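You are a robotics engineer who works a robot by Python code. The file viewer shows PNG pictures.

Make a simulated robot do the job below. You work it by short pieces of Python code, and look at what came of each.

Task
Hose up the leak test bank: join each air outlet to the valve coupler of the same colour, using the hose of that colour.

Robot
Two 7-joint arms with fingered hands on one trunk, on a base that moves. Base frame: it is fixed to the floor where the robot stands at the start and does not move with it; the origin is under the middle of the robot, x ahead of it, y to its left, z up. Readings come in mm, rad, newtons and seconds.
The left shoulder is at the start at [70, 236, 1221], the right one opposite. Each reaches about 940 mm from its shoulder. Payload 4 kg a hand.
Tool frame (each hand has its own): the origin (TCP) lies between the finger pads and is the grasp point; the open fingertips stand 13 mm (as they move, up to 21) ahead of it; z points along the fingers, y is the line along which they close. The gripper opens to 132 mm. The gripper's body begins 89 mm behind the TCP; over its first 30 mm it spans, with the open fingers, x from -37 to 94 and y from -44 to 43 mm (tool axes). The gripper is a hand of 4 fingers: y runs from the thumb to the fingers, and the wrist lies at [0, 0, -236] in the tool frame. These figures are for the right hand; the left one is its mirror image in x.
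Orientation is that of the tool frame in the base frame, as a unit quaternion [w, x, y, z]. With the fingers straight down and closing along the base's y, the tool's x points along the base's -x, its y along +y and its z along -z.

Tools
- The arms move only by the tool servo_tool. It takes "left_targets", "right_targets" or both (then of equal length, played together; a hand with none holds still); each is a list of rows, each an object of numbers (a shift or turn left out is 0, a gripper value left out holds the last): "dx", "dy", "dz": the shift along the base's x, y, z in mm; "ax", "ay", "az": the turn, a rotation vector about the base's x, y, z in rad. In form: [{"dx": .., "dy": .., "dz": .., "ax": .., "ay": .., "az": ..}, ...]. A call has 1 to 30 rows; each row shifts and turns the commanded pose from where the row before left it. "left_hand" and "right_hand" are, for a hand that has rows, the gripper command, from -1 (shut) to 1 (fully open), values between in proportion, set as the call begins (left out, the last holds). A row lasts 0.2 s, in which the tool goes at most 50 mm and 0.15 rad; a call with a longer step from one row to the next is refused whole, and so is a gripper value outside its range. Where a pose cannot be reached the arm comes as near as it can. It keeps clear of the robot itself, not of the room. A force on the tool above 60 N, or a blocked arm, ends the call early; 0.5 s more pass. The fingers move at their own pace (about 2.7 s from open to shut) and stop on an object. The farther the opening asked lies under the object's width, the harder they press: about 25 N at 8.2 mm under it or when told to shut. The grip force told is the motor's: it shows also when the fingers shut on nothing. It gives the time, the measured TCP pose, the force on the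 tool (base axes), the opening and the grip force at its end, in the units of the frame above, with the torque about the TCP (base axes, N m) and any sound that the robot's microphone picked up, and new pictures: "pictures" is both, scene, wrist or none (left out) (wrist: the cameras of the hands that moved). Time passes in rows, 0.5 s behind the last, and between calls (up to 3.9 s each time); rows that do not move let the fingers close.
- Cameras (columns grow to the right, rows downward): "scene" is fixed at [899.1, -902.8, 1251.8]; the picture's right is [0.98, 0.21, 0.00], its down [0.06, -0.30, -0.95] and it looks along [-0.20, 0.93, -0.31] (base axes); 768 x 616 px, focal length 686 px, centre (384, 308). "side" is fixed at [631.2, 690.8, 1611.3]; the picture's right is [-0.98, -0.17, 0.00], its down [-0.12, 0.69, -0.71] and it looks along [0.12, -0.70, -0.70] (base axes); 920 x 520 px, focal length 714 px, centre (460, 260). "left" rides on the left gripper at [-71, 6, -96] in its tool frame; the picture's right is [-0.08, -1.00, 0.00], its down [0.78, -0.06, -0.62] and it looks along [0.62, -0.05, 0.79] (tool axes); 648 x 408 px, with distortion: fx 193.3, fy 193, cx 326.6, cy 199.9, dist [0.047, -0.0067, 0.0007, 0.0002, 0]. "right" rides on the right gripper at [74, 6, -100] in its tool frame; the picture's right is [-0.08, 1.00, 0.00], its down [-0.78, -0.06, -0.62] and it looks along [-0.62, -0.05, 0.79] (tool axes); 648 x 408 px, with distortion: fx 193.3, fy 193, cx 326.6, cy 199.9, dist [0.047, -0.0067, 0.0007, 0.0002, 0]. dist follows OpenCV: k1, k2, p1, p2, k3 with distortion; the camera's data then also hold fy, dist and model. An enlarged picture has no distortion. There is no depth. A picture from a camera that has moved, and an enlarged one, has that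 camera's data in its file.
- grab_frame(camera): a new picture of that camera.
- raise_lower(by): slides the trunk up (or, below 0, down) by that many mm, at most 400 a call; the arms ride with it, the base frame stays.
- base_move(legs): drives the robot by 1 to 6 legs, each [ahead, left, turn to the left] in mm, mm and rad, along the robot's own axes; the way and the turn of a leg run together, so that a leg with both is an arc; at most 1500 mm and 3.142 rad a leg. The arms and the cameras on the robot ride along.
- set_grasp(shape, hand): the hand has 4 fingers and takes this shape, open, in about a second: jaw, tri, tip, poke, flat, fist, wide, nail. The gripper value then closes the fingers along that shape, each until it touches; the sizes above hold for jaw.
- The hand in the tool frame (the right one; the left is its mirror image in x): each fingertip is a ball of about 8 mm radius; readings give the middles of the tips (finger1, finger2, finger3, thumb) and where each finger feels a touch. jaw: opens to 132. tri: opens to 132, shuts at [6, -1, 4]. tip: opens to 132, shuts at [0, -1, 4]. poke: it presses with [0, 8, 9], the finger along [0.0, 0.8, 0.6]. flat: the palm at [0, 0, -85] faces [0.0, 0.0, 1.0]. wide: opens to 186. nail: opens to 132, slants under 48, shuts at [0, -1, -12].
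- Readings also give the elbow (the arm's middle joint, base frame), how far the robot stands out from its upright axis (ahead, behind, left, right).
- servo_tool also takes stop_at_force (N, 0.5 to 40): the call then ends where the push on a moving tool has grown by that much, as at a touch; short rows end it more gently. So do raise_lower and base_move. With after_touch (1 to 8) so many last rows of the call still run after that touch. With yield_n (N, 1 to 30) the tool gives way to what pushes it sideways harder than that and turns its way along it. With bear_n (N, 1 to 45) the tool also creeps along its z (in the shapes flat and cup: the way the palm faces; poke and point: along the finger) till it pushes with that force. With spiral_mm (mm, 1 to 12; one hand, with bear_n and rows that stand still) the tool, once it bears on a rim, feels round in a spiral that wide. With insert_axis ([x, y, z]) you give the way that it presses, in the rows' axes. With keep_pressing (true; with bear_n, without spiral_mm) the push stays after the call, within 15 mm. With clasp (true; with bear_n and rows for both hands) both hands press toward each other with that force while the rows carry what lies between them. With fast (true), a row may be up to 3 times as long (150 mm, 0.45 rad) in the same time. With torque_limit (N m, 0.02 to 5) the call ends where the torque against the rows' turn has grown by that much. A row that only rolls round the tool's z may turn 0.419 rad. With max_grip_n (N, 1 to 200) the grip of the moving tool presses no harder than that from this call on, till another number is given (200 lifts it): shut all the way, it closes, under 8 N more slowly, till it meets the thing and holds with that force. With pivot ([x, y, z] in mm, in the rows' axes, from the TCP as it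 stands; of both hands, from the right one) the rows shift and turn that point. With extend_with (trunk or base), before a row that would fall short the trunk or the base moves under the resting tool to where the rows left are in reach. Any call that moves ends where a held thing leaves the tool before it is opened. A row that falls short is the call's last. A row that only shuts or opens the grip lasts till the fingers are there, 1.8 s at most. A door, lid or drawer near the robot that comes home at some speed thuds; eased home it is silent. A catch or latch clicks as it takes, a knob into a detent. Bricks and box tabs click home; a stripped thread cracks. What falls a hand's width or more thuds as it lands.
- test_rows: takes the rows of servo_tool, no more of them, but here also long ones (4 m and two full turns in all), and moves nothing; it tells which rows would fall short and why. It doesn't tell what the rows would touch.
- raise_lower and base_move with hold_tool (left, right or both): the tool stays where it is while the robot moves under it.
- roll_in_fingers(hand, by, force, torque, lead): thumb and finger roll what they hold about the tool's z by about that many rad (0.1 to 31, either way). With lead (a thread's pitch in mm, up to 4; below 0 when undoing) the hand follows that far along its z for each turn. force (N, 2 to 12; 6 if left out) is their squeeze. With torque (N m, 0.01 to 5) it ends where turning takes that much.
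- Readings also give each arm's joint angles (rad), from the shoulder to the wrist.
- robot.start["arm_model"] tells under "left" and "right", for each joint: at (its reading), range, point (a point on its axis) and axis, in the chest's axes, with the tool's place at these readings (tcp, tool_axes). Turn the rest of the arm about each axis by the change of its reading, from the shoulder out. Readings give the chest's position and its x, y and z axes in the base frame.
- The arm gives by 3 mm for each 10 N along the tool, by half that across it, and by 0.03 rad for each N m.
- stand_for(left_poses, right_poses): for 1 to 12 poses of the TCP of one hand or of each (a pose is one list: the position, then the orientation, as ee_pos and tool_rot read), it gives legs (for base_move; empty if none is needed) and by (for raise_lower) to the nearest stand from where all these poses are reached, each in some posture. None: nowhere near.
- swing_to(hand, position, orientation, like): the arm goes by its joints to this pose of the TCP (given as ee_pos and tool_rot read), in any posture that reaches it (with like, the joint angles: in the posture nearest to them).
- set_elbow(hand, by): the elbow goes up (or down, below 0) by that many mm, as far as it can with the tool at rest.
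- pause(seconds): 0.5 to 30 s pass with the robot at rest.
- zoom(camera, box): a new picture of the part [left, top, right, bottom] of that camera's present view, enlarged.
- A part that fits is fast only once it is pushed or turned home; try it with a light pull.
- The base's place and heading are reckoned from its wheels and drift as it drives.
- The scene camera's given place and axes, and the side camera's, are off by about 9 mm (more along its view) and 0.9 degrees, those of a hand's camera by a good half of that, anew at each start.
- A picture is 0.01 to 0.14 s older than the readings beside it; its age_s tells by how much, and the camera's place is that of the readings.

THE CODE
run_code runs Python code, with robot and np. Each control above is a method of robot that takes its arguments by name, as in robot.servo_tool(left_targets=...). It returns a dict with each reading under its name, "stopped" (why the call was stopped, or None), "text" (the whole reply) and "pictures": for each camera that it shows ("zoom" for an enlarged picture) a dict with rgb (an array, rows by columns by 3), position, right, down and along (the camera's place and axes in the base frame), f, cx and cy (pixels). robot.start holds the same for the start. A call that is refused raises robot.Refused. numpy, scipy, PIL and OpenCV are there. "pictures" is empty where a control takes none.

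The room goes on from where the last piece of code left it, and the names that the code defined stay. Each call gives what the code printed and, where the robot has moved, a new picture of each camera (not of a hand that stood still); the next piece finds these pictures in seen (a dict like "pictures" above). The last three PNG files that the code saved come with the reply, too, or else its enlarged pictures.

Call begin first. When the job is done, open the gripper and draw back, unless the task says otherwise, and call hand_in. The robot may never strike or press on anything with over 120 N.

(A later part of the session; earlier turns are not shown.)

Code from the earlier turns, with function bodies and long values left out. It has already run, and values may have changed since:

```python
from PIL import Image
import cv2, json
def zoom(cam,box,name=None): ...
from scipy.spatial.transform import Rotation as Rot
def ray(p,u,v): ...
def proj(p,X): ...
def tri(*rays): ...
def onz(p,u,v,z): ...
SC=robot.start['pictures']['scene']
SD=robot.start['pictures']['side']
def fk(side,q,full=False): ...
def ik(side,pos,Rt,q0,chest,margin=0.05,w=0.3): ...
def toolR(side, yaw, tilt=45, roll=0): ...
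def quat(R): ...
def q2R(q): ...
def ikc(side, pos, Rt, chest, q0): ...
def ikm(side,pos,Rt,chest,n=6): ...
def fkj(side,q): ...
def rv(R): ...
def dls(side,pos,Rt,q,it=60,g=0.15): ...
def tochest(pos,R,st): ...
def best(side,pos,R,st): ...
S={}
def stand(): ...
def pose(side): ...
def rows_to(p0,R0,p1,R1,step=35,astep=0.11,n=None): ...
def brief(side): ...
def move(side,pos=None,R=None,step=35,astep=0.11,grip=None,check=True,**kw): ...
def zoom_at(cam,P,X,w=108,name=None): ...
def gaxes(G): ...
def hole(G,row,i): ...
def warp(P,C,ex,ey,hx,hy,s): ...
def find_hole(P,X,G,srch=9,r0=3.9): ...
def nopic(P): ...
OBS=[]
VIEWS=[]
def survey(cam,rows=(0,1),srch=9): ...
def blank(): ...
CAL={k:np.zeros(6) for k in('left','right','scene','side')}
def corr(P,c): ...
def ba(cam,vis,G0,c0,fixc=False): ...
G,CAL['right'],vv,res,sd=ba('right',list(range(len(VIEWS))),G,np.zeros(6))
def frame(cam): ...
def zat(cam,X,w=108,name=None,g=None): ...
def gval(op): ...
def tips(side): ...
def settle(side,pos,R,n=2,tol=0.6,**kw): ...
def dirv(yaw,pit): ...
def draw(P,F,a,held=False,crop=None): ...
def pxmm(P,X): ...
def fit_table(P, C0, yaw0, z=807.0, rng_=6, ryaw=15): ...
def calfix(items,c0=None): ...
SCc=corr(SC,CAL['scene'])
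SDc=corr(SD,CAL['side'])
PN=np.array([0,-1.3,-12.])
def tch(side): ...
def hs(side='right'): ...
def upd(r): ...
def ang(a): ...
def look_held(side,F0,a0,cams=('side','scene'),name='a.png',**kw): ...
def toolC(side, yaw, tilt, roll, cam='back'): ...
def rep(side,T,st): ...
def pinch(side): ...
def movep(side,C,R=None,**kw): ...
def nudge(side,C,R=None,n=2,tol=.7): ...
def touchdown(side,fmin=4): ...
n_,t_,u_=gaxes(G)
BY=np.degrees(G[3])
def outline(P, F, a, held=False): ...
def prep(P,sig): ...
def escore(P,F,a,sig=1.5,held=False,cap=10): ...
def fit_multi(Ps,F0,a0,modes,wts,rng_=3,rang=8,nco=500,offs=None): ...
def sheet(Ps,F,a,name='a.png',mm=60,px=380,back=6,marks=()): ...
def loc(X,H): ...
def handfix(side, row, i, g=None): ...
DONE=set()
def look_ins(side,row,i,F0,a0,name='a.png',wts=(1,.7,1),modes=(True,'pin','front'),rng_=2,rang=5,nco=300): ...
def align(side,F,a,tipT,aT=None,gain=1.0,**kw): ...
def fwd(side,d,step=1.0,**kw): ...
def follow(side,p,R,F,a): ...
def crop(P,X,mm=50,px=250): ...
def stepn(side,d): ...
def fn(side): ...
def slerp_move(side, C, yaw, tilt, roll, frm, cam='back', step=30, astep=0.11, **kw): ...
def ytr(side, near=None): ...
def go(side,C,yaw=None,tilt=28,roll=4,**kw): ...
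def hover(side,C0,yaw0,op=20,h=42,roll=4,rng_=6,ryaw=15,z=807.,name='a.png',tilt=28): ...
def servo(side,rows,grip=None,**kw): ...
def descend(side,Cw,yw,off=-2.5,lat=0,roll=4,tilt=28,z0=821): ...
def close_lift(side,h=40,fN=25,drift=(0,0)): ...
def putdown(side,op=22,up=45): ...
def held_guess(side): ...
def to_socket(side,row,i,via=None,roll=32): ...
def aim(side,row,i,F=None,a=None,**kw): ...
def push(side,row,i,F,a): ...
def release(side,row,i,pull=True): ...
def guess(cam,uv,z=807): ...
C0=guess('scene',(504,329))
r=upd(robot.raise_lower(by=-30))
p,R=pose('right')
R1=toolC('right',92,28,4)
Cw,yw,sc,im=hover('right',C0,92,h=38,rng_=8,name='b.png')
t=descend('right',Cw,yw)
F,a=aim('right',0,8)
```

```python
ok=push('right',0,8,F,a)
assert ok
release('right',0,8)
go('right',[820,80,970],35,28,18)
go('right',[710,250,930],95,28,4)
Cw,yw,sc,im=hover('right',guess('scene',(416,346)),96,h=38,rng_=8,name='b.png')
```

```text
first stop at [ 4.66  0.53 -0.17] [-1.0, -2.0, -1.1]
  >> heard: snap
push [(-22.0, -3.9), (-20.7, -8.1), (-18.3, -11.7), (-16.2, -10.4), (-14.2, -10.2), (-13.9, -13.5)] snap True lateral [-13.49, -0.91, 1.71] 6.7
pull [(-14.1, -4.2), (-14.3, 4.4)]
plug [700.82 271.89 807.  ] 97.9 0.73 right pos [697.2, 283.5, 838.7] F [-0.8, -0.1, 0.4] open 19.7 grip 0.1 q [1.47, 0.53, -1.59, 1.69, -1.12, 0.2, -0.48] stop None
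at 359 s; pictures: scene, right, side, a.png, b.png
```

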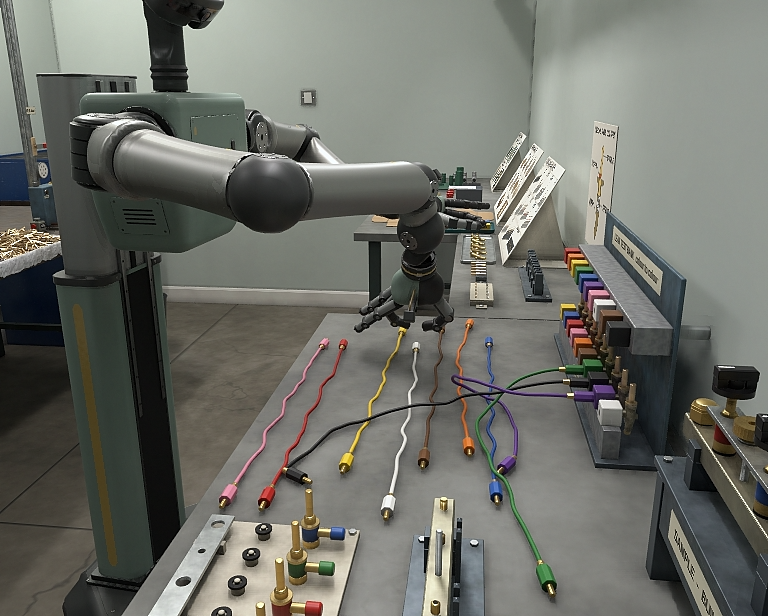

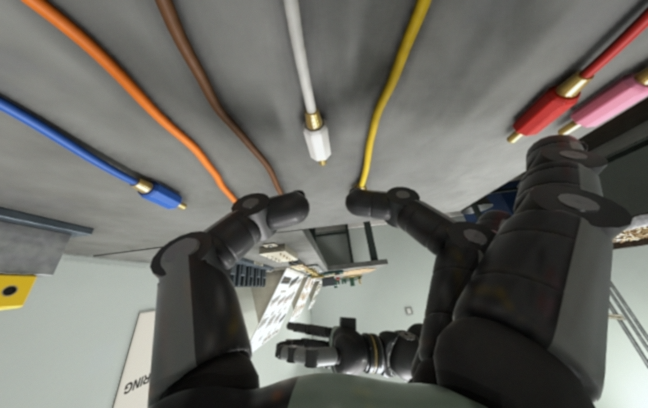

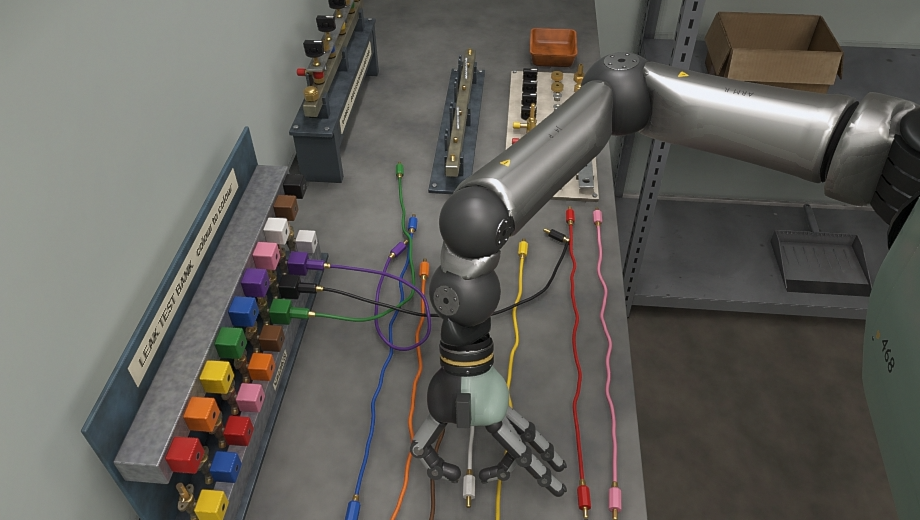

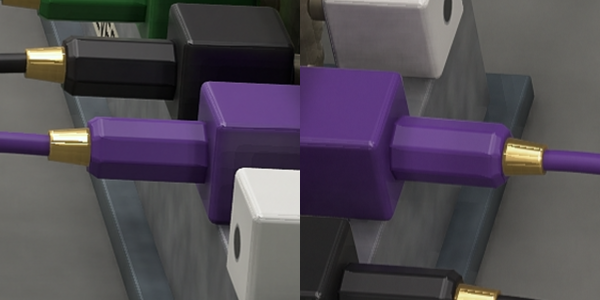

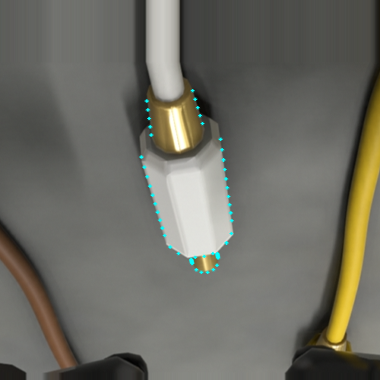

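```python
t=descend('right',Cw,yw)
assert max(t[1,2],t[3,2])<812.5
close_lift('right',60,drift=(0,-5))
go('right',[760,200,950],60,28,12,step=20)
go('right',[830,80,970],25,28,25,step=20);print(hs())
go('right',[870,-30,950],8,28,32,step=15);print(hs())
to_socket('right',0,9)
F,a=aim('right',0,9)
```

```text
down: finger [681.46 268.07 810.75] thumb [718.68 272.74 809.58] idle z [807.65 825.95] F [0.56, -1.2, 5.49] [None, None, None, [6.1, -20.8, -4.5]]
  along -1.4 lat 0.3
closed 10.2 lifted pos [696.1, 271.9, 858.9] F [0.8, 1.1, 0.1] open 8.5 grip 11.5 tips [[23.2, 78.0, 2.7], [0.1, 10.7, -10.8], [-22.8, 80.0, 2.8], [-0.4, -15.5, -13.2]] touch [None, [0.3, 5.9, -10.4], None, [1.6, -8.0, -10.6]] stop None
pos [831.0, 87.0, 960.3] F [-0.3, 0.2, 0.0] open 8.4 grip 11.1 tips [[23.7, 78.0, 3.6], [0.1, 10.7, -10.8], [-23.1, 77.7, 4.0], [-0.4, -15.5, -13.2]] touch [None, [0.1, 6.0, -10.3], None, [1.3, -8.0, -10.9]] stop None
pos [875.8, -22.1, 941.7] F [0.1, -0.2, 0.0] open 8.4 grip 10.8 tips [[23.7, 78.0, 3.6], [0.1, 10.7, -10.8], [-23.1, 77.7, 4.0], [-0.4, -15.5, -13.2]] touch [None, [0.3, 5.5, -9.5], None, [1.1, -7.9, -9.9]] stop None
pos [960.1, -56.1, 856.5] F [0.4, 0.4, 0.0] open 8.2 grip 11.4 tips [[23.7, 78.0, 3.6], [0.1, 10.7, -10.8], [-23.1, 77.7, 4.0], [-0.4, -15.5, -13.2]] touch [None, [0.1, 6.6, -9.7], None, [1.2, -7.9, -11.1]] stop None
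tip [-15.01  -0.56   0.61] ang [-2.01  2.3 ] sc [0.63, 0.73, 0.72] handfix [-0.34  1.59 -0.19] 1
tip [-5.   -0.29 -0.6 ] ang [-1.51  0.8 ] sc [0.61, 0.7, 0.66] handfix [-0.34  1.59 -0.19] 0
at 383 s; pictures: scene, right, side, a.png
```

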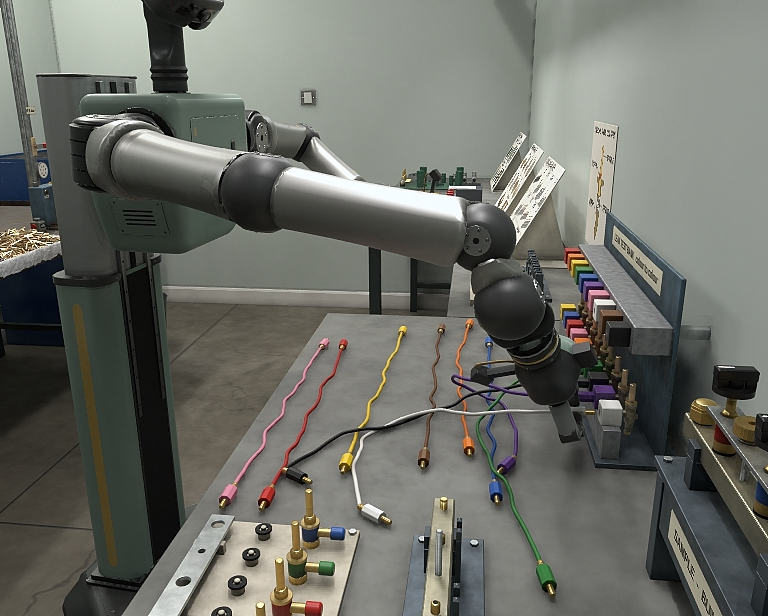

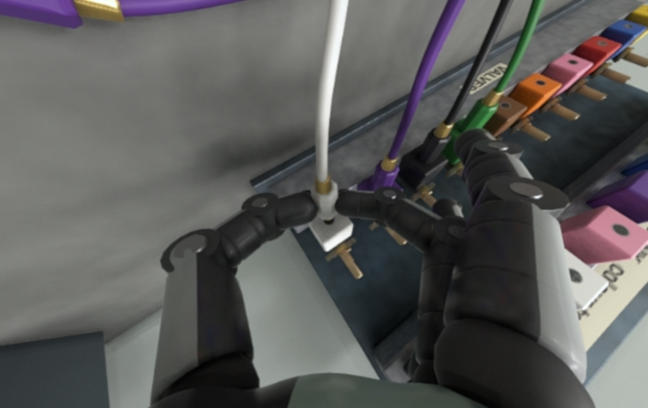

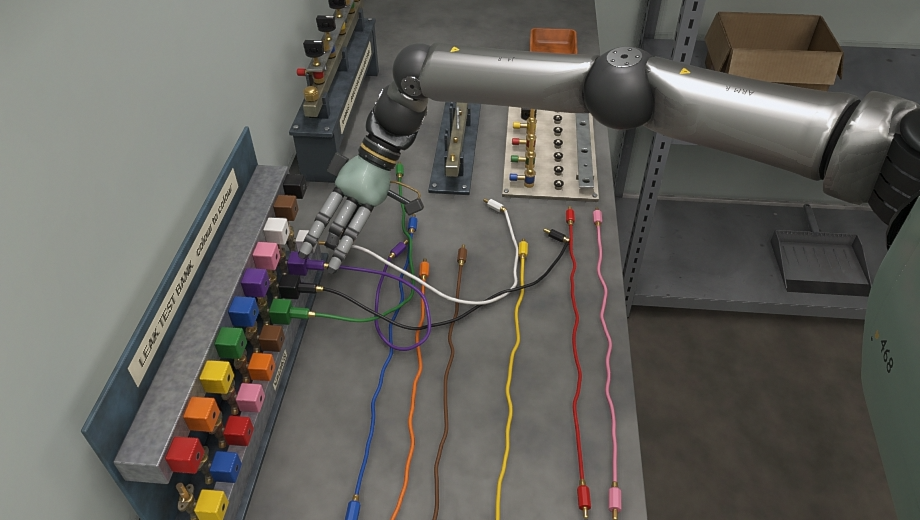

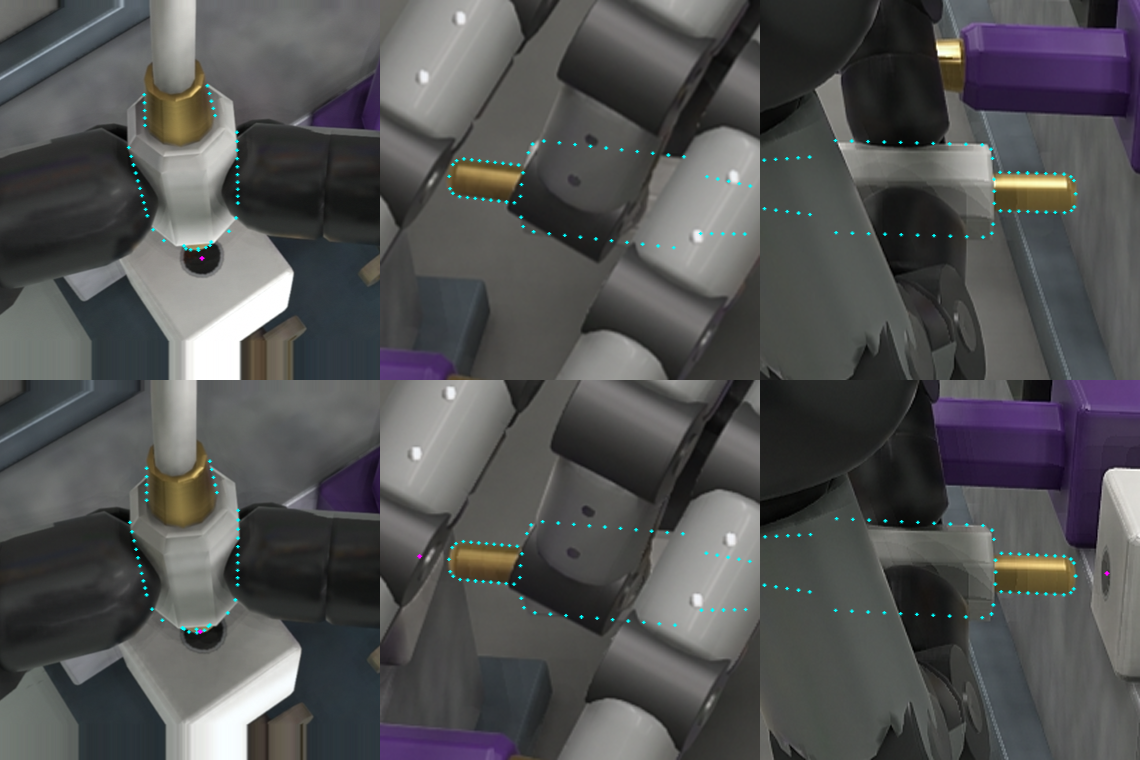

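```python
ok=push('right',0,9,F,a)
assert ok
release('right',0,9)
go('right',[760,-120,1000],5,28,10)
TL=[(n,[x,y,811],toolC('left',w,28,4)) for n,x,y,w in[('pinkL',525,256,85),('yelL',645,355,95),('brL',735,390,95),('orL',782,428,90),('blL',830,326,95)]]+[(f'sock{i}',hole(G,0,i)-15*gaxes(G)[0],toolC('left',5,25,32)) for i in(5,3,0)]
for st in ((193,285,1220,0),(215,130,1220,0),(230,50,1220,0)): rep('left',TL,st)
```

```text
first stop at [ 7.17 -0.07  0.2 ] [0.6, -0.7, 0.7]
  >> heard: snap
push [(-22.1, -3.3), (-20.4, -9.2), (-17.9, -11.4), (-17.9, -14.0), (-13.8, -11.4), (-13.6, -13.5)] snap True lateral [-13.52, -0.71, 1.5] 7.5
pull [(-13.7, -4.6), (-15.1, 4.4)]
left (193, 285, 1220, 0)
   pinkL 31.8 0.02 [ 1.69 -0.38 -2.14  1.65 -1.42  0.2  -2.75] [ 572.  366. 1243.]
   yelL 0.0 0.09 [ 1.8  -0.25 -2.37  1.57 -1.21  0.3  -2.92] [ 587.  412. 1276.]
   brL 0.0 0.02 [ 1.66 -0.14 -2.29  1.22 -1.39  0.19  2.98] [ 601.  449. 1230.]
   orL 0.0 0.08 [ 1.62 -0.07 -2.28  1.1  -1.39  0.12  2.74] [ 605.  472. 1219.]
   blL 0.0 0.13 [ 0.89 -0.22 -0.84  0.75  0.38 -1.87  0.37] [ 534.  421. 1029.]
   sock5 0.0 0.12 [ 1.42 -0.28 -2.    0.4  -0.56  0.23  1.16] [ 580.  396. 1159.]
   sock3 0.0 0.52 [ 1.32  0.12 -1.52  0.86 -0.73 -0.12  0.81] [ 599.  531. 1138.]
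   sock0 0.0 0.73 [ 1.3   0.49 -1.49  1.15 -0.74 -0.07  0.76] [ 571.  654. 1138.]
left (215, 130, 1220, 0)
   pinkL 0.0 0.2 [ 1.81 -0.2  -2.3   2.16 -1.23  0.02 -2.56] [ 613.  274. 1280.]
   yelL 0.0 0.05 [ 1.85  0.13 -2.46  1.93 -1.17  0.03 -2.95] [ 622.  391. 1295.]
   brL 0.0 0.05 [ 1.73  0.28 -2.32  1.59 -1.33 -0.02  2.95] [ 621.  438. 1254.]
   orL 0.0 0.14 [ 1.69  0.35 -2.28  1.44 -1.33 -0.09  2.68] [ 617.  461. 1241.]
   blL 0.0 0.07 [ 1.59  0.   -2.27  0.97 -1.4   0.12  2.65] [ 630.  341. 1208.]
   sock5 0.0 0.71 [ 1.31  0.31 -1.5   1.07 -0.74 -0.14  0.82] [ 611.  442. 1135.]
   sock3 0.0 0.72 [ 1.29  0.53 -1.48  1.21 -0.74 -0.08  0.76] [ 586.  514. 1137.]
   sock0 0.0 0.71 [ 1.28  0.78 -1.46  1.23 -0.75  0.09  0.61] [ 539.  588. 1147.]
left (230, 50, 1220, 0)
   pinkL 0.0 0.15 [ 1.8  -0.04 -2.41  2.34 -1.22 -0.16 -2.54] [ 639.  251. 1278.]
   yelL 15.6 0.02 [ 1.89  0.33 -2.55  2.04 -1.15 -0.1  -2.98] [ 622.  381. 1302.]
   brL 0.0 0.14 [ 1.74  0.5  -2.33  1.69 -1.33 -0.14  2.85] [ 612.  431. 1254.]
   orL 0.0 0.15 [ 1.69  0.57 -2.25  1.52 -1.32 -0.21  2.56] [ 603.  451. 1237.]
   blL 0.0 0.11 [ 1.64  0.22 -2.27  1.19 -1.35  0.02  2.65] [ 642.  338. 1225.]
   sock5 0.0 0.72 [ 1.29  0.52 -1.48  1.24 -0.74 -0.12  0.79] [ 602.  430. 1136.]
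   sock3 0.0 0.72 [ 1.27  0.71 -1.46  1.29 -0.75 -0.02  0.7 ] [ 570.  487. 1141.]
   sock0 0.0 0.69 [ 1.27  0.9  -1.46  1.19 -0.77  0.2   0.51] [ 527.  538. 1153.]
at 401 s; pictures: scene, right, side, a.png
```

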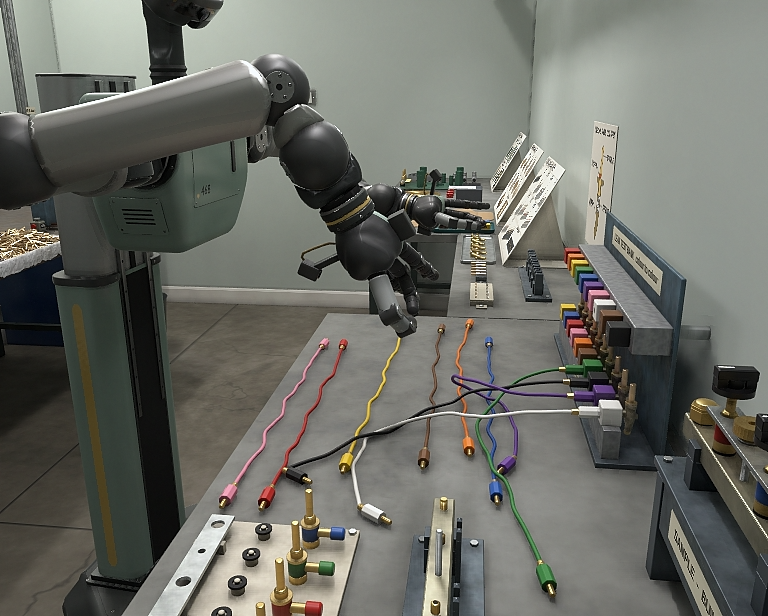

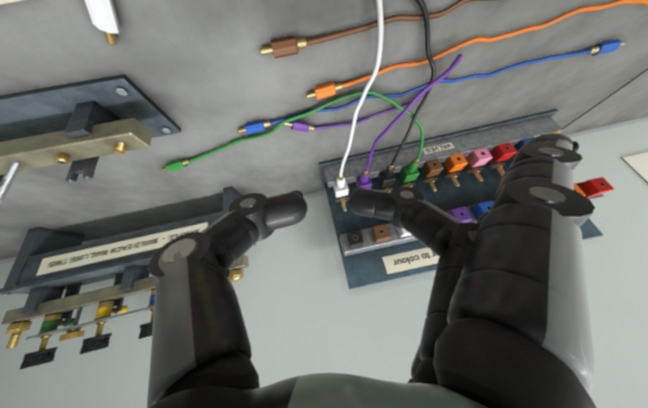

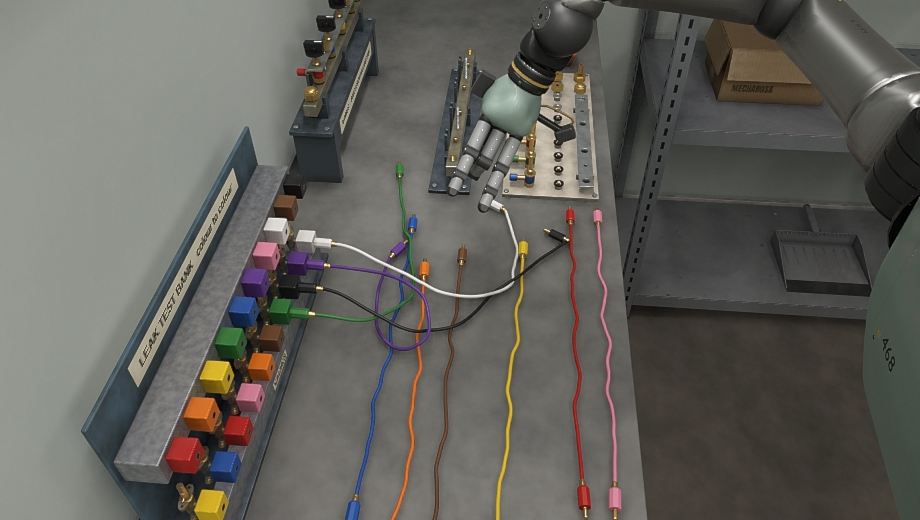

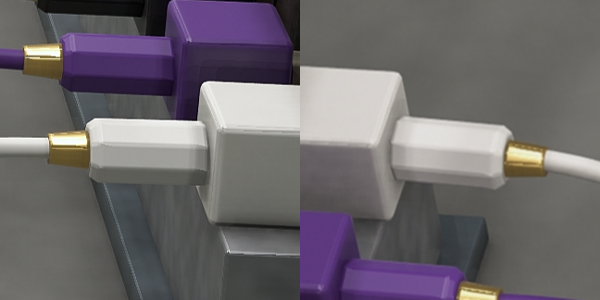

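```python
def pathcheck(side,st,A,B,seed):
    (CA,yA,rA),(CB,yB,rB)=A,B;q=np.array(seed,float);out=[]
    for k,s in enumerate(np.linspace(0,1,7)):
        C=np.array(CA)*(1-s)+np.array(CB)*s+[0,0,90*np.sin(np.pi*s)];R=toolC(side,yA+(yB-yA)*s,28,rA+(rB-rA)*s)
        p,Rc=tochest(C-R@PN,R,st);q,e,mg,el=dls(side,p,Rc,q,40 if k==0 else 15);out.append((e,mg,q,el[2]+st[2]))
    return max(o[0] for o in out),min(o[1] for o in out),out[0][2],out[-1][2],min(o[3] for o in out)
J=[([525,256,811],85,3),([645,355,811],95,0),([735,390,811],95,5),([782,428,811],90,4),([830,326,811],95,1)]
for st in ((193,285,1300,0),(193,285,1360,0),(215,130,1300,0),(230,100,1350,0),(230,0,1320,0)):
    print(st)
    for C,y,i in J:
        o=[pathcheck('left',st,(C,y,4),(hole(G,0,i)-15*n_,5,32),sd) for sd in([.1,.4,-.3,1.7,0,-1.6,0],[.3,.4,.2,1.5,-.6,-1.5,.8],[1.7,.2,-2.3,1.6,-1.3,0,2.6])]
        o.sort(key=lambda o:(o[0]>2,-o[1] if o[0]<=2 else o[0]));e,mg,q0,q1,ez=o[0];print('  ',C,round(e,1),round(mg,2),q0,q1,int(ez))
blank()
```

```text
(193, 285, 1300, 0)
   [525, 256, 811] 56.1 0.02 [ 0.31 -0.01 -1.19  1.64 -0.04 -1.99  1.08] [ 0.87 -0.05 -0.61  0.71 -0.59 -0.6  -0.16] 973
   [645, 355, 811] 27.6 0.02 [ 0.38  0.07 -0.87  1.54 -0.06 -1.99  0.93] [ 0.68  0.11 -0.21  0.98 -0.81 -0.76 -0.34] 984
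   [735, 390, 811] 22.2 0.02 [ 1.4  -0.15 -2.19  0.94 -1.43 -0.02  2.84] [ 1.26 -0.37 -2.55  0.25 -0.17  0.34  1.7 ] 1180
   [782, 428, 811] 0.0 0.17 [ 0.6   0.09 -0.8   1.19  0.16 -1.84  0.47] [ 0.97 -0.18 -0.66  0.48 -0.51 -0.53 -0.18] 1026
   [830, 326, 811] 0.0 0.1 [ 0.94 -0.3  -0.72  0.39 -0.09 -1.58  0.81] [ 0.84  0.2  -0.71  0.92 -0.75 -0.51  0.05] 1060
(193, 285, 1360, 0)
   [525, 256, 811] 4.1 0.02 [ 0.32 -0.   -1.27  1.48  0.07 -1.99  1.05] [ 0.99 -0.15 -0.8   0.29 -0.5  -0.29 -0.15] 1033
   [645, 355, 811] 0.0 0.09 [ 0.4   0.08 -1.    1.37  0.18 -1.92  0.81] [ 0.74  0.17 -0.48  0.78 -0.69 -0.49 -0.27] 1046
   [735, 390, 811] 40.1 0.07 [ 0.53  0.02 -0.88  1.1   0.21 -1.78  0.62] [ 0.81 -0.33 -0.27  0.45 -0.16 -0.6  -0.77] 1071
   [782, 428, 811] 9.6 0.05 [ 0.59  0.04 -0.81  0.99  0.16 -1.67  0.5 ] [ 0.98 -0.35  0.07  0.14 -0.1  -0.49 -1.09] 1084
   [830, 326, 811] 25.4 0.14 [ 0.82 -0.26 -0.78  0.45  0.   -1.52  0.76] [ 0.88  0.17 -0.91  0.72 -0.61 -0.3   0.06] 1120
(215, 130, 1300, 0)
   [525, 256, 811] 44.5 0.02 [ 0.16  0.4  -1.09  2.04  0.01 -1.99  0.96] [ 0.6  -0.    0.04  1.05 -0.78 -0.92 -0.58] 971
   [645, 355, 811] 9.8 0.02 [ 0.2   0.41 -0.73  1.84  0.1  -1.99  0.65] [ 0.62 -0.01  0.56  1.04 -0.94 -1.13 -0.91] 967
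   [735, 390, 811] 0.0 0.12 [ 1.48  0.28 -2.22  1.39 -1.34 -0.19  2.86] [ 1.25  0.26 -1.72  0.98 -0.48 -0.11  0.86] 1189
   [782, 428, 811] 0.0 0.21 [ 0.41  0.35 -0.57  1.45  0.13 -1.8   0.3 ] [ 0.65  0.02 -0.18  1.01 -0.73 -0.83 -0.42] 997
   [830, 326, 811] 0.0 0.22 [ 0.64  0.11 -0.71  1.09  0.18 -1.79  0.43] [ 0.6   0.08  0.24  1.04 -0.97 -0.94 -0.61] 995
(230, 100, 1350, 0)
   [525, 256, 811] 0.0 0.04 [ 0.11  0.5  -1.11  1.98  0.02 -1.97  1.  ] [ 0.58  0.15 -0.15  0.99 -0.79 -0.69 -0.44] 1019
   [645, 355, 811] 0.0 0.14 [ 0.13  0.47 -0.74  1.78  0.16 -1.87  0.63] [ 0.58  0.18  0.34  0.89 -0.98 -0.84 -0.77] 1012
   [735, 390, 811] 0.0 0.23 [ 0.28  0.38 -0.63  1.52  0.18 -1.78  0.43] [ 0.66  0.08 -0.42  0.91 -0.64 -0.63 -0.31] 1042
   [782, 428, 811] 0.0 0.35 [ 0.34  0.37 -0.54  1.38  0.14 -1.66  0.28] [ 0.61  0.11 -0.27  0.96 -0.71 -0.68 -0.4 ] 1038
   [830, 326, 811] 0.0 0.34 [ 0.6   0.15 -0.57  1.01 -0.49 -1.67  0.98] [ 0.69  0.5  -0.61  0.99 -0.84 -0.28 -0.05] 1072
(230, 0, 1320, 0)
   [525, 256, 811] 0.0 0.11 [-0.07  0.72 -0.86  2.18  0.07 -1.9   0.81] [ 0.6  -0.03  0.54  1.03 -0.85 -1.1  -0.99] 977
   [645, 355, 811] 0.0 0.18 [-0.02  0.56 -0.44  1.89  0.17 -1.83  0.4 ] [ 0.72  0.12  0.88  0.83 -0.87 -1.24 -1.3 ] 979
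   [735, 390, 811] 0.0 0.26 [ 0.19  0.47 -0.37  1.6   0.14 -1.75  0.25] [ 0.58  0.06  0.05  1.03 -0.82 -0.86 -0.57] 996
   [782, 428, 811] 0.0 0.38 [ 0.31  0.43 -0.17  1.39 -0.6  -1.63  0.66] [ 0.62  0.27 -0.18  1.01 -0.93 -0.63 -0.3 ] 1015
   [830, 326, 811] 0.0 0.31 [ 0.52  0.28 -0.38  1.18 -0.52 -1.7   0.82] [ 0.68  0.47 -0.09  0.82 -1.09 -0.47 -0.4 ] 1030
at 401 s; pictures: n.png
```

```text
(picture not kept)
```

```python
r=upd(robot.raise_lower(by=1340-S['chest position'][2]));print(r['stopped'],r['chest position'],r['left_ee_pos'],r['right_ee_pos'])
go('right',[560,-60,1030],5,28,10);print(brief('right'),S['right_elbow'])
r=upd(robot.base_move(legs=[[0,-225,0],[38,0,0]]));print(r['stopped'],r['robot x, y, heading'],r['left_ee_pos'],r['right_ee_pos'])
upd(robot.set_grasp(shape='nail',hand='left'))
move('left',[830,300,990],toolR('left',5,85),grip=gval(40));print(brief('left'),S['left_elbow'])
```

```text
None [191.8, 285.6, 1339.7] [778.6, 614.6, 1147.1] [765.5, -116.2, 1152.6]
right pos [565.2, -58.6, 1022.1] F [0.7, -0.1, -0.4] open 24.0 grip 0.1 q [2.61, 2.1, -2.47, 2.51, -1.46, -0.31, 0.5] stop None [201.7, -261.8, 1189.4]
None [224.6, 56.3, 0.003] [817.6, 387.5, 1148.2] [603.9, -286.0, 1022.7]
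left pos [832.9, 301.6, 990.8] F [-0.2, -0.6, 0.3] open 37.2 grip 0.0 q [0.02, 0.63, -0.77, 1.92, 0.85, -0.38, 1.93] stop None [322.2, 477.3, 1045.5]
at 414 s; pictures: scene, right, left, side
```

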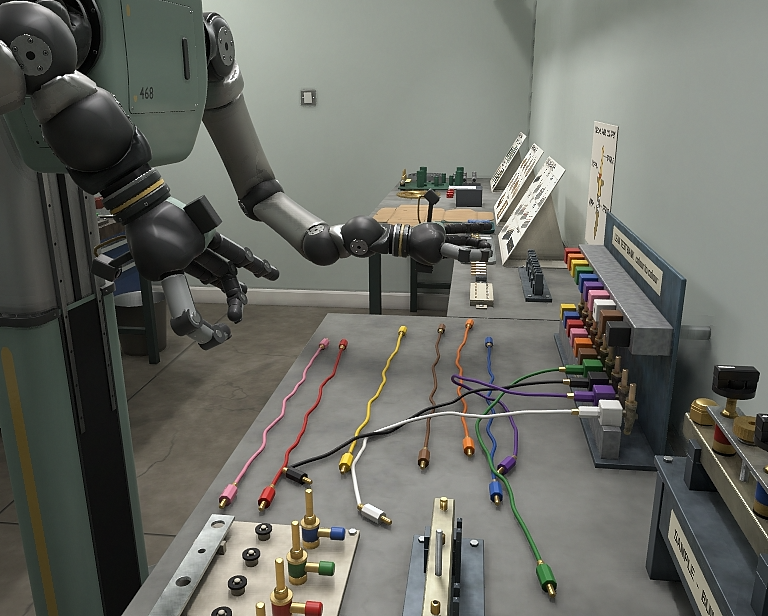

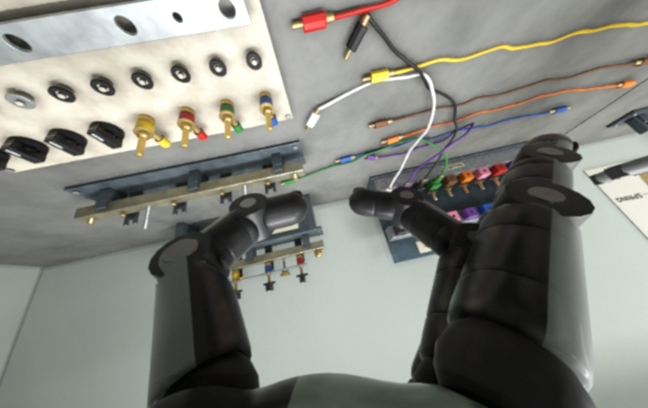

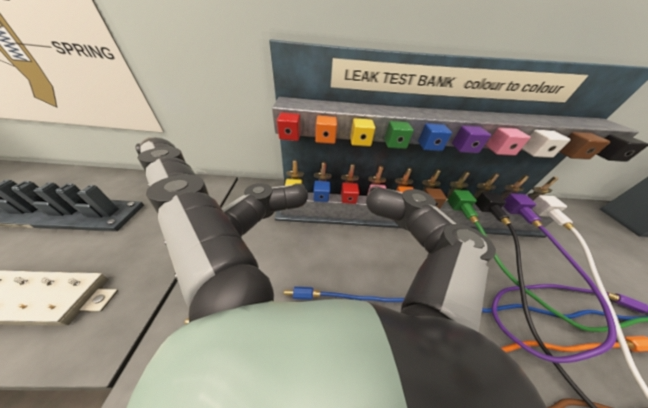

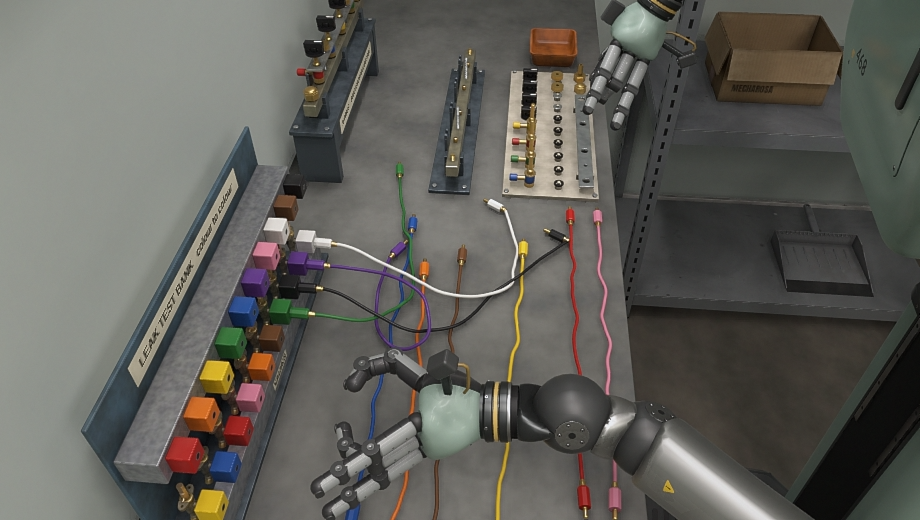

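```python
G_old=G.copy()
def survey(cam,rows=(0,1),srch=9):
    g0=robot.grab_frame(camera=cam)['pictures'][cam];g=corr(g0,CAL[cam]);H,W=g['rgb'].shape[:2];vi=len(VIEWS);VIEWS.append((cam,nopic(g0),pose(cam)));n=0
    for row in rows:
        for i in range(10):
            if (row,i) in DONE: continue
            X=hole(G,row,i);uv=proj(g,X)
            if (X-g['position'])@g['along']<50 or not(20<uv[0]<W-20 and 15<uv[1]<H-15): continue
            zz=zoom_at(cam,g,X,108);d=find_hole(corr(zz,CAL[cam]),X,G,srch)
            if d and d['score']>4 and d['res']<.15 and abs(d['r']-3.42)<.3: OBS.append((vi,row,i,nopic(zz),d['uv'],d['score'],d['r']));n+=1
    return n
v0=len(VIEWS);upd(robot.pause(seconds=.5));print(survey('left',srch=11))
poses=[([860,250,950],5,92,0),([860,330,930],-20,85,-15),([860,230,935],20,75,25),([890,300,890],5,55,10),([800,220,980],5,85,30),([890,180,1000],5,68,0),([880,350,970],0,80,15)]
for pos,yaw,tilt,roll in poses:
    move('left',pos,toolR('left',yaw,tilt,roll));upd(robot.pause(seconds=0.5))
    print(pos,survey('left',srch=10),np.round(S['left_joint angles'],2),S['left_elbow'])
Gn,cl,vv,res,sd=ba('left',list(range(v0,len(VIEWS))),G,np.zeros(6))
print(Gn,np.degrees(Gn[3]));print(cl[:3],np.degrees(cl[3:]));print(vv*[1,1,1,57,57,57]);print(res.std(),np.abs(res).max());print(sd*[1,1,1,57,1,1,1,1,1,1,1,57,57,57]);blank()
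```

```text
10
[860, 250, 950] 8 [ 0.1   0.42 -0.86  1.61  0.91 -0.13  1.96] [349.8, 412.6, 1017.4]
[860, 330, 930] 8 [ 0.1   0.87 -0.76  1.6   0.38  0.13  2.66] [346.2, 546.8, 1103.4]
[860, 230, 935] 6 [ 0.25  0.12 -0.92  1.49  1.32 -0.5   1.21] [401.8, 311.5, 1006.6]
[890, 300, 890] 3 [ 0.13  0.3  -0.47  1.69  0.48 -0.85  1.65] [368.2, 384.7, 1007.9]
[800, 220, 980] 7 [-0.03  0.37 -0.86  1.91  1.02 -0.29  1.14] [308.5, 395.5, 1005.4]
[890, 180, 1000] 6 [ 0.18  0.15 -0.65  1.84  0.8  -0.77  1.5 ] [380.6, 325.2, 1001.6]
[880, 350, 970] 7 [-0.02  0.6  -0.47  1.81  0.45 -0.36  1.81] [318.9, 475.1, 1046.6]
[979.44 129.1  861.02   0.09  48.08 108.18  -0.07  -0.  ] 5.006668242086219
[ -4.28   5.8  -17.85] [-0.   -0.52 -0.31]
[[ 0.36  0.06 -0.03 -0.01  0.   -0.02]
 [ 0.24  0.69 -0.17 -0.07  0.05 -0.  ]
 [-0.5  -0.07 -1.06  0.05  0.    0.03]
 [-0.27  0.56  0.43 -0.04 -0.01 -0.03]
 [-0.02 -0.11 -0.21  0.03  0.08 -0.04]
 [-0.57 -0.46 -0.21  0.05 -0.1  -0.  ]
 [ 0.14  0.08  0.46 -0.04 -0.    0.02]
 [ 0.28 -0.45  0.58  0.02 -0.03  0.04]]
0.030188595615592707 0.081828146867751
[0.99 1.09 0.81 0.12 0.13 0.31 0.23 0.07 1.08 0.99 0.91 0.12 0.09 0.1 ]
at 430 s; pictures: scene, left, side, n.png
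```

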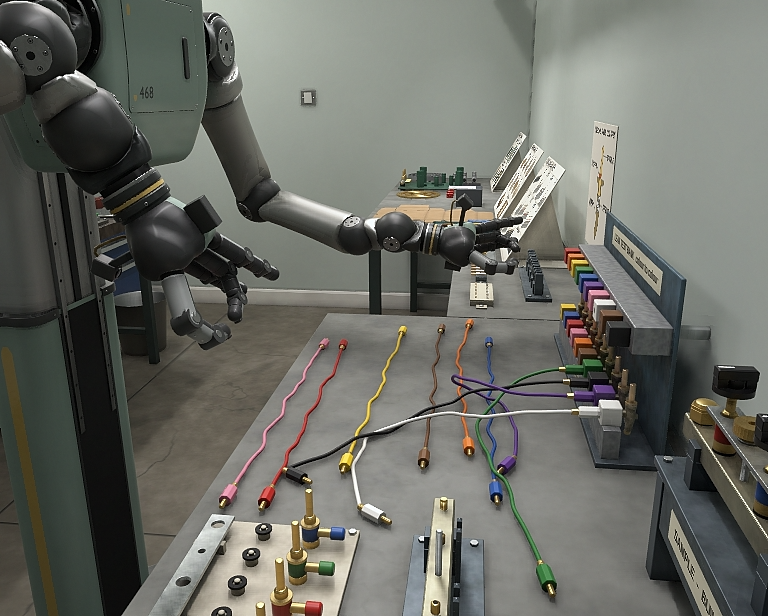

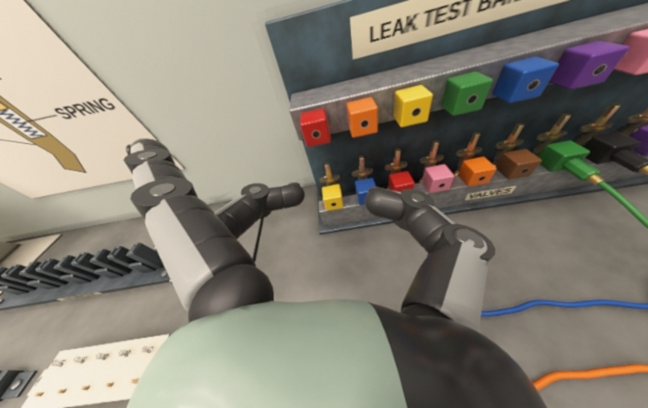

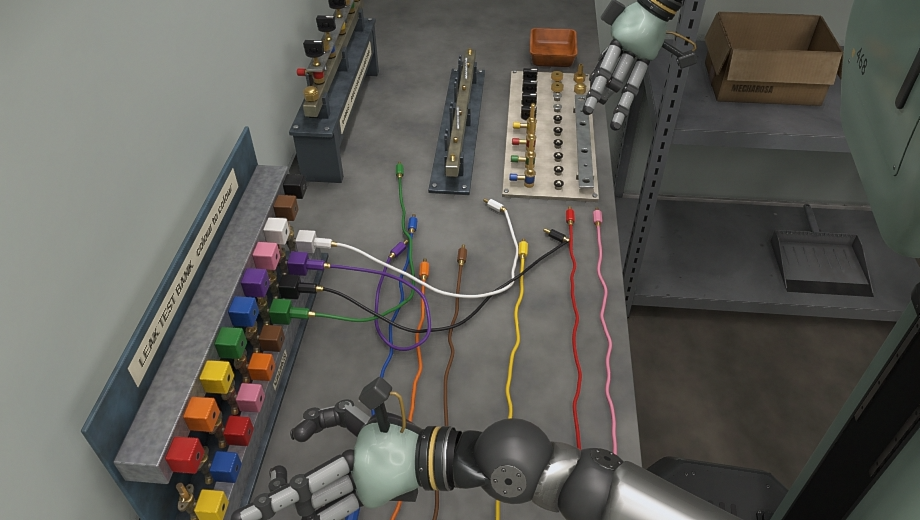

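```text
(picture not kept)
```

```python
CAL['left']=cl
def rebase(Gnew):
    global G,n_,t_,u_,BY,SCc,SDc
    Rz=Rot.from_euler('z',Gnew[3]-G[3]).as_matrix()
    for cam,P in(('scene',SC),('side',SD)):
        Q=corr(P,CAL[cam]);pos=Rz@(Q['position']-G[:3])+Gnew[:3];Rq=Rz@np.stack([Q['right'],Q['down'],Q['along']],1)
        P0=corr(P,np.zeros(6));R0=np.stack([P0['right'],P0['down'],P0['along']],1)
        CAL[cam]=np.r_[R0.T@(pos-P0['position']),rv(R0.T@Rq)]
    G=np.r_[Gnew[:4],G[4:]];n_,t_,u_=gaxes(G);BY=np.degrees(G[3]);SCc=corr(SC,CAL['scene']);SDc=corr(SD,CAL['side'])
rebase(Gn)
g=frame('left');T=tips('left');P=zat('left',pinch('left'),200,g=g);im=P['rgb'].copy()
for X,rad in((T[1],8),(T[3],9)):
    u=proj(P,X);cv2.circle(im,(int(u[0]),int(u[1])),int(rad*pxmm(P,X)),(0,255,255),1,cv2.LINE_AA)
Image.fromarray(im).save('a.png')
d=find_hole(zat('side',hole(G,1,5),153),hole(G,1,5),G,3);print(loc(d['X'],hole(G,1,5)))
move('left',[760,330,960],toolR('left',5,40,0));print(brief('left'))
print([l for l in S['text'].split('\n') if 'allow' in l])
```

```text
[ 0.   -0.11 -0.04]
left pos [758.7, 328.3, 961.5] F [0.7, -1.1, 0.7] open 38.5 grip 0.1 q [-0.08, 0.06, 0.22, 2.2, -0.8, -1.39, 2.31] stop None
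["left joints allow a turn about the tool's z of: [6.283, -2.618]"]
at 432 s; pictures: scene, left, side, a.png
```

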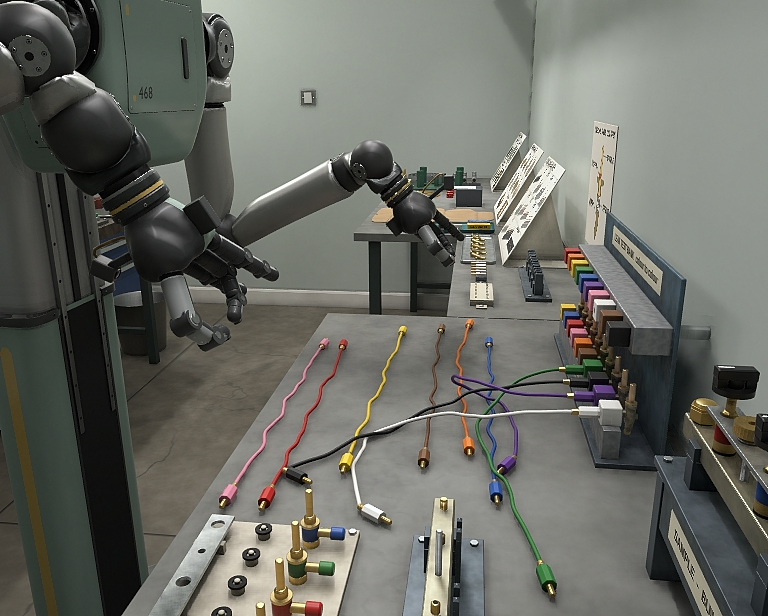

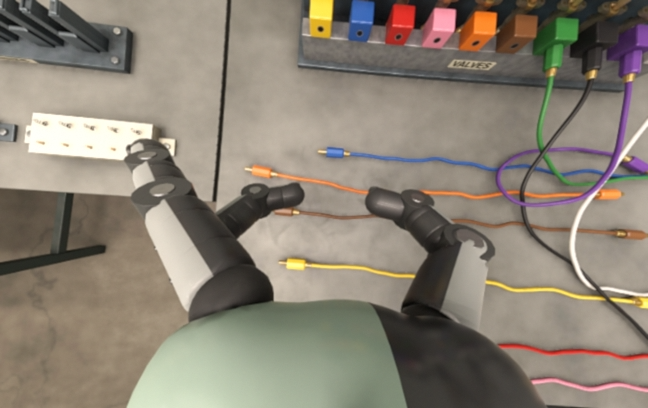

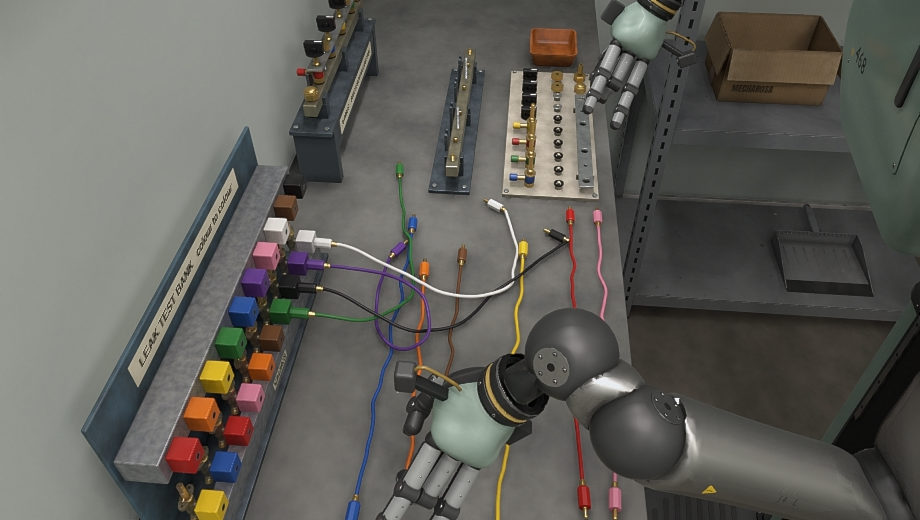

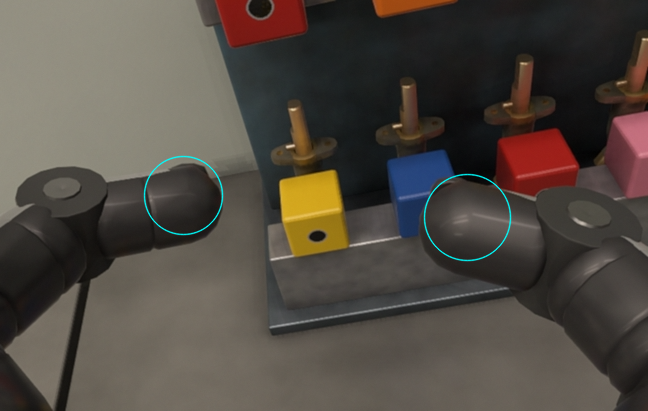

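```python
GL={k:guess('left',uv) for k,uv in dict(brown=(285,212),orange=(261,172),blue=(335,153),yellow=(296,264)).items()};print(GL)
movep('left',[760,330,950],toolR('left',5,28,0))
for k in range(3):
    p,R=pose('left');R1=R@Rot.from_euler('z',np.pi/3).as_matrix();movep('left',pinch('left'),R1,astep=.14)
print(brief('left'),S['left_elbow'],ytr('left'))
go('left',[740,370,890],95,28,4);print(brief('left'),S['left_elbow'])
Cw,yw,sc,im=hover('left',GL['brown'],94,h=38,rng_=8,name='b.png')
```

```text
{'brown': array([728.94, 385.07, 807.  ]), 'orange': array([782.01, 429.46, 807.  ]), 'blue': array([828.83, 325.53, 807.  ]), 'yellow': array([656.17, 356.44, 807.  ])}
left pos [766.4, 328.5, 937.5] F [-0.4, 0.3, 0.6] open 38.5 grip 0.0 q [0.09, -0.18, 0.36, 2.07, -0.78, -1.65, -1.13] stop None [357.7, 238.5, 1001.8] [ 4.34 27.68  0.12]
left pos [741.6, 375.5, 878.5] F [0.2, 0.8, 0.3] open 38.5 grip 0.0 q [0.26, 0.35, -0.35, 1.73, -0.18, -1.98, 0.53] stop None [411.0, 399.5, 1028.4]
plug [731.45 386.53 807.  ] 93.0 0.75 left pos [732.0, 389.6, 839.8] F [-0.2, 0.3, 0.1] open 23.1 grip 1.4 q [0.2, 0.38, -0.36, 1.69, -0.18, -1.87, 0.55] stop None
at 444 s; pictures: scene, left, side, b.png
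```

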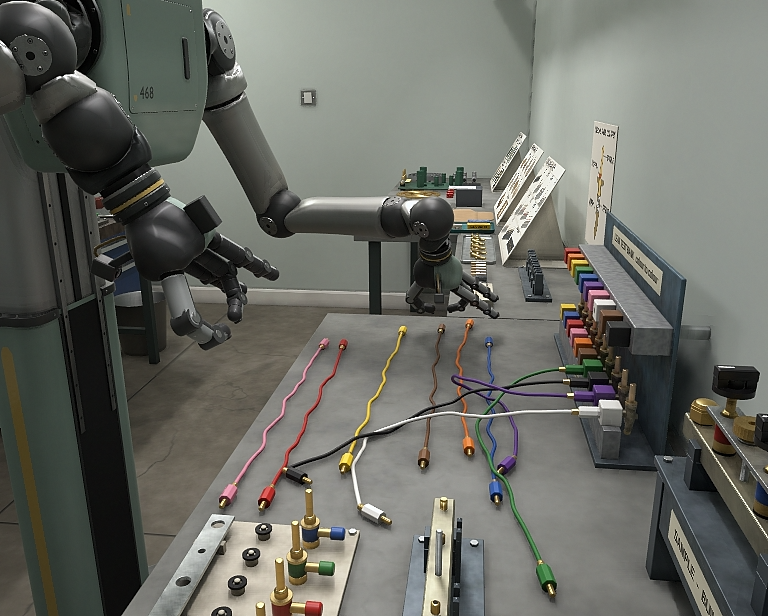

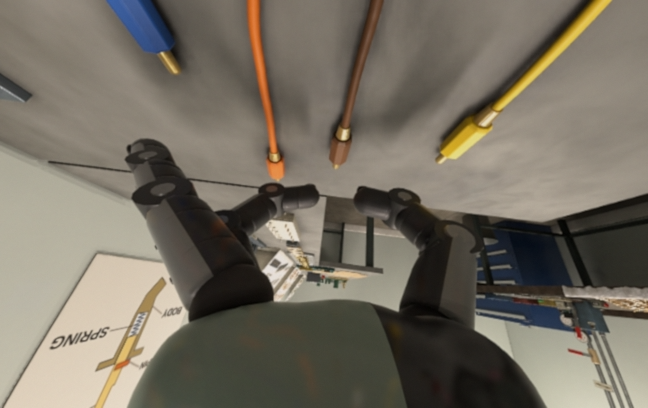

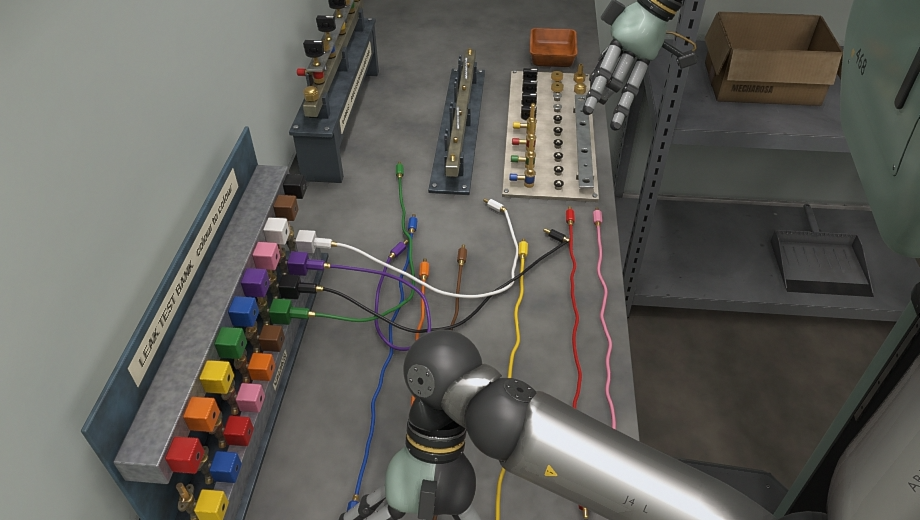

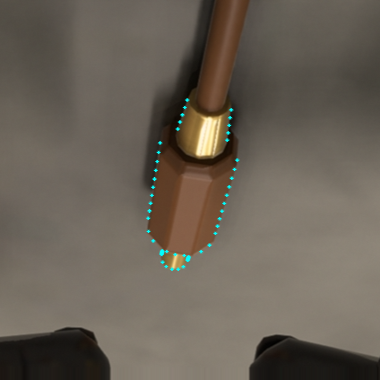

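```python
t=descend('left',Cw,yw)
assert max(t[1,2],t[3,2])<812.5
close_lift('left',60,drift=(0,-5))
go('left',[780,330,940],60,28,12,step=20);print(brief('left'))
go('left',[840,200,950],20,28,25,step=20);print(brief('left'))
to_socket('left',0,5);print(brief('left'),S['left_elbow'])
F,a=held_guess('left');F,a,im=look_ins('left',0,5,F,a,'a.png',rng_=4,rang=9,nco=700)
zoom('scene',[480,300,640,430],'b.png')
```

```text
down: finger [751.72 385.61 809.24] thumb [715.81 383.58 809.04] idle z [805.82 825.07] F [-0.27, 0.11, 5.57] [[-25.4, 101.3, -4.9], None, None, [-5.4, -20.0, -3.9]]
  along -2.9 lat -1.3
closed 9.4 lifted pos [735.6, 385.5, 858.9] F [-0.1, 0.3, 0.7] open 8.3 grip 11.6 tips [[-23.4, 78.2, 2.9], [-0.1, 11.4, -11.0], [22.3, 78.4, 3.0], [0.1, -14.6, -12.5]] touch [None, [0.3, 5.5, -9.7], None, [0.4, -7.6, -9.2]] stop None
left pos [783.5, 331.9, 929.7] F [-0.1, -0.2, 0.2] open 8.3 grip 11.0 q [0.18, 0.35, -0.27, 1.96, -0.34, -1.73, 0.15] stop None
left pos [848.2, 195.5, 939.3] F [-0.9, 0.3, -0.4] open 7.8 grip 11.1 q [0.19, -0.13, 0.11, 1.84, -0.77, -1.39, -0.45] stop None
pos [942.7, 121.7, 856.6] F [-0.2, 0.6, -0.9] open 7.8 grip 11.4 tips [[-23.0, 77.6, 4.6], [-0.1, 11.4, -11.0], [22.6, 76.6, 4.2], [0.1, -14.6, -12.5]] touch [None, [0.6, 5.8, -9.0], None, [-0.2, -8.0, -10.2]] stop None
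left pos [942.7, 121.7, 856.6] F [-0.2, 0.6, -0.9] open 7.8 grip 11.4 q [0.46, -0.06, 0.04, 1.18, -0.68, -0.94, -0.67] stop None [479.1, 272.3, 1040.8]
tip [-15.55   1.65   0.33] ang [0.79 3.2 ] sc [0.63, 0.77, 0.84] handfix [-1.46 -0.84 -1.18] 4
at 464 s; pictures: scene, left, side, a.png, b.png
```

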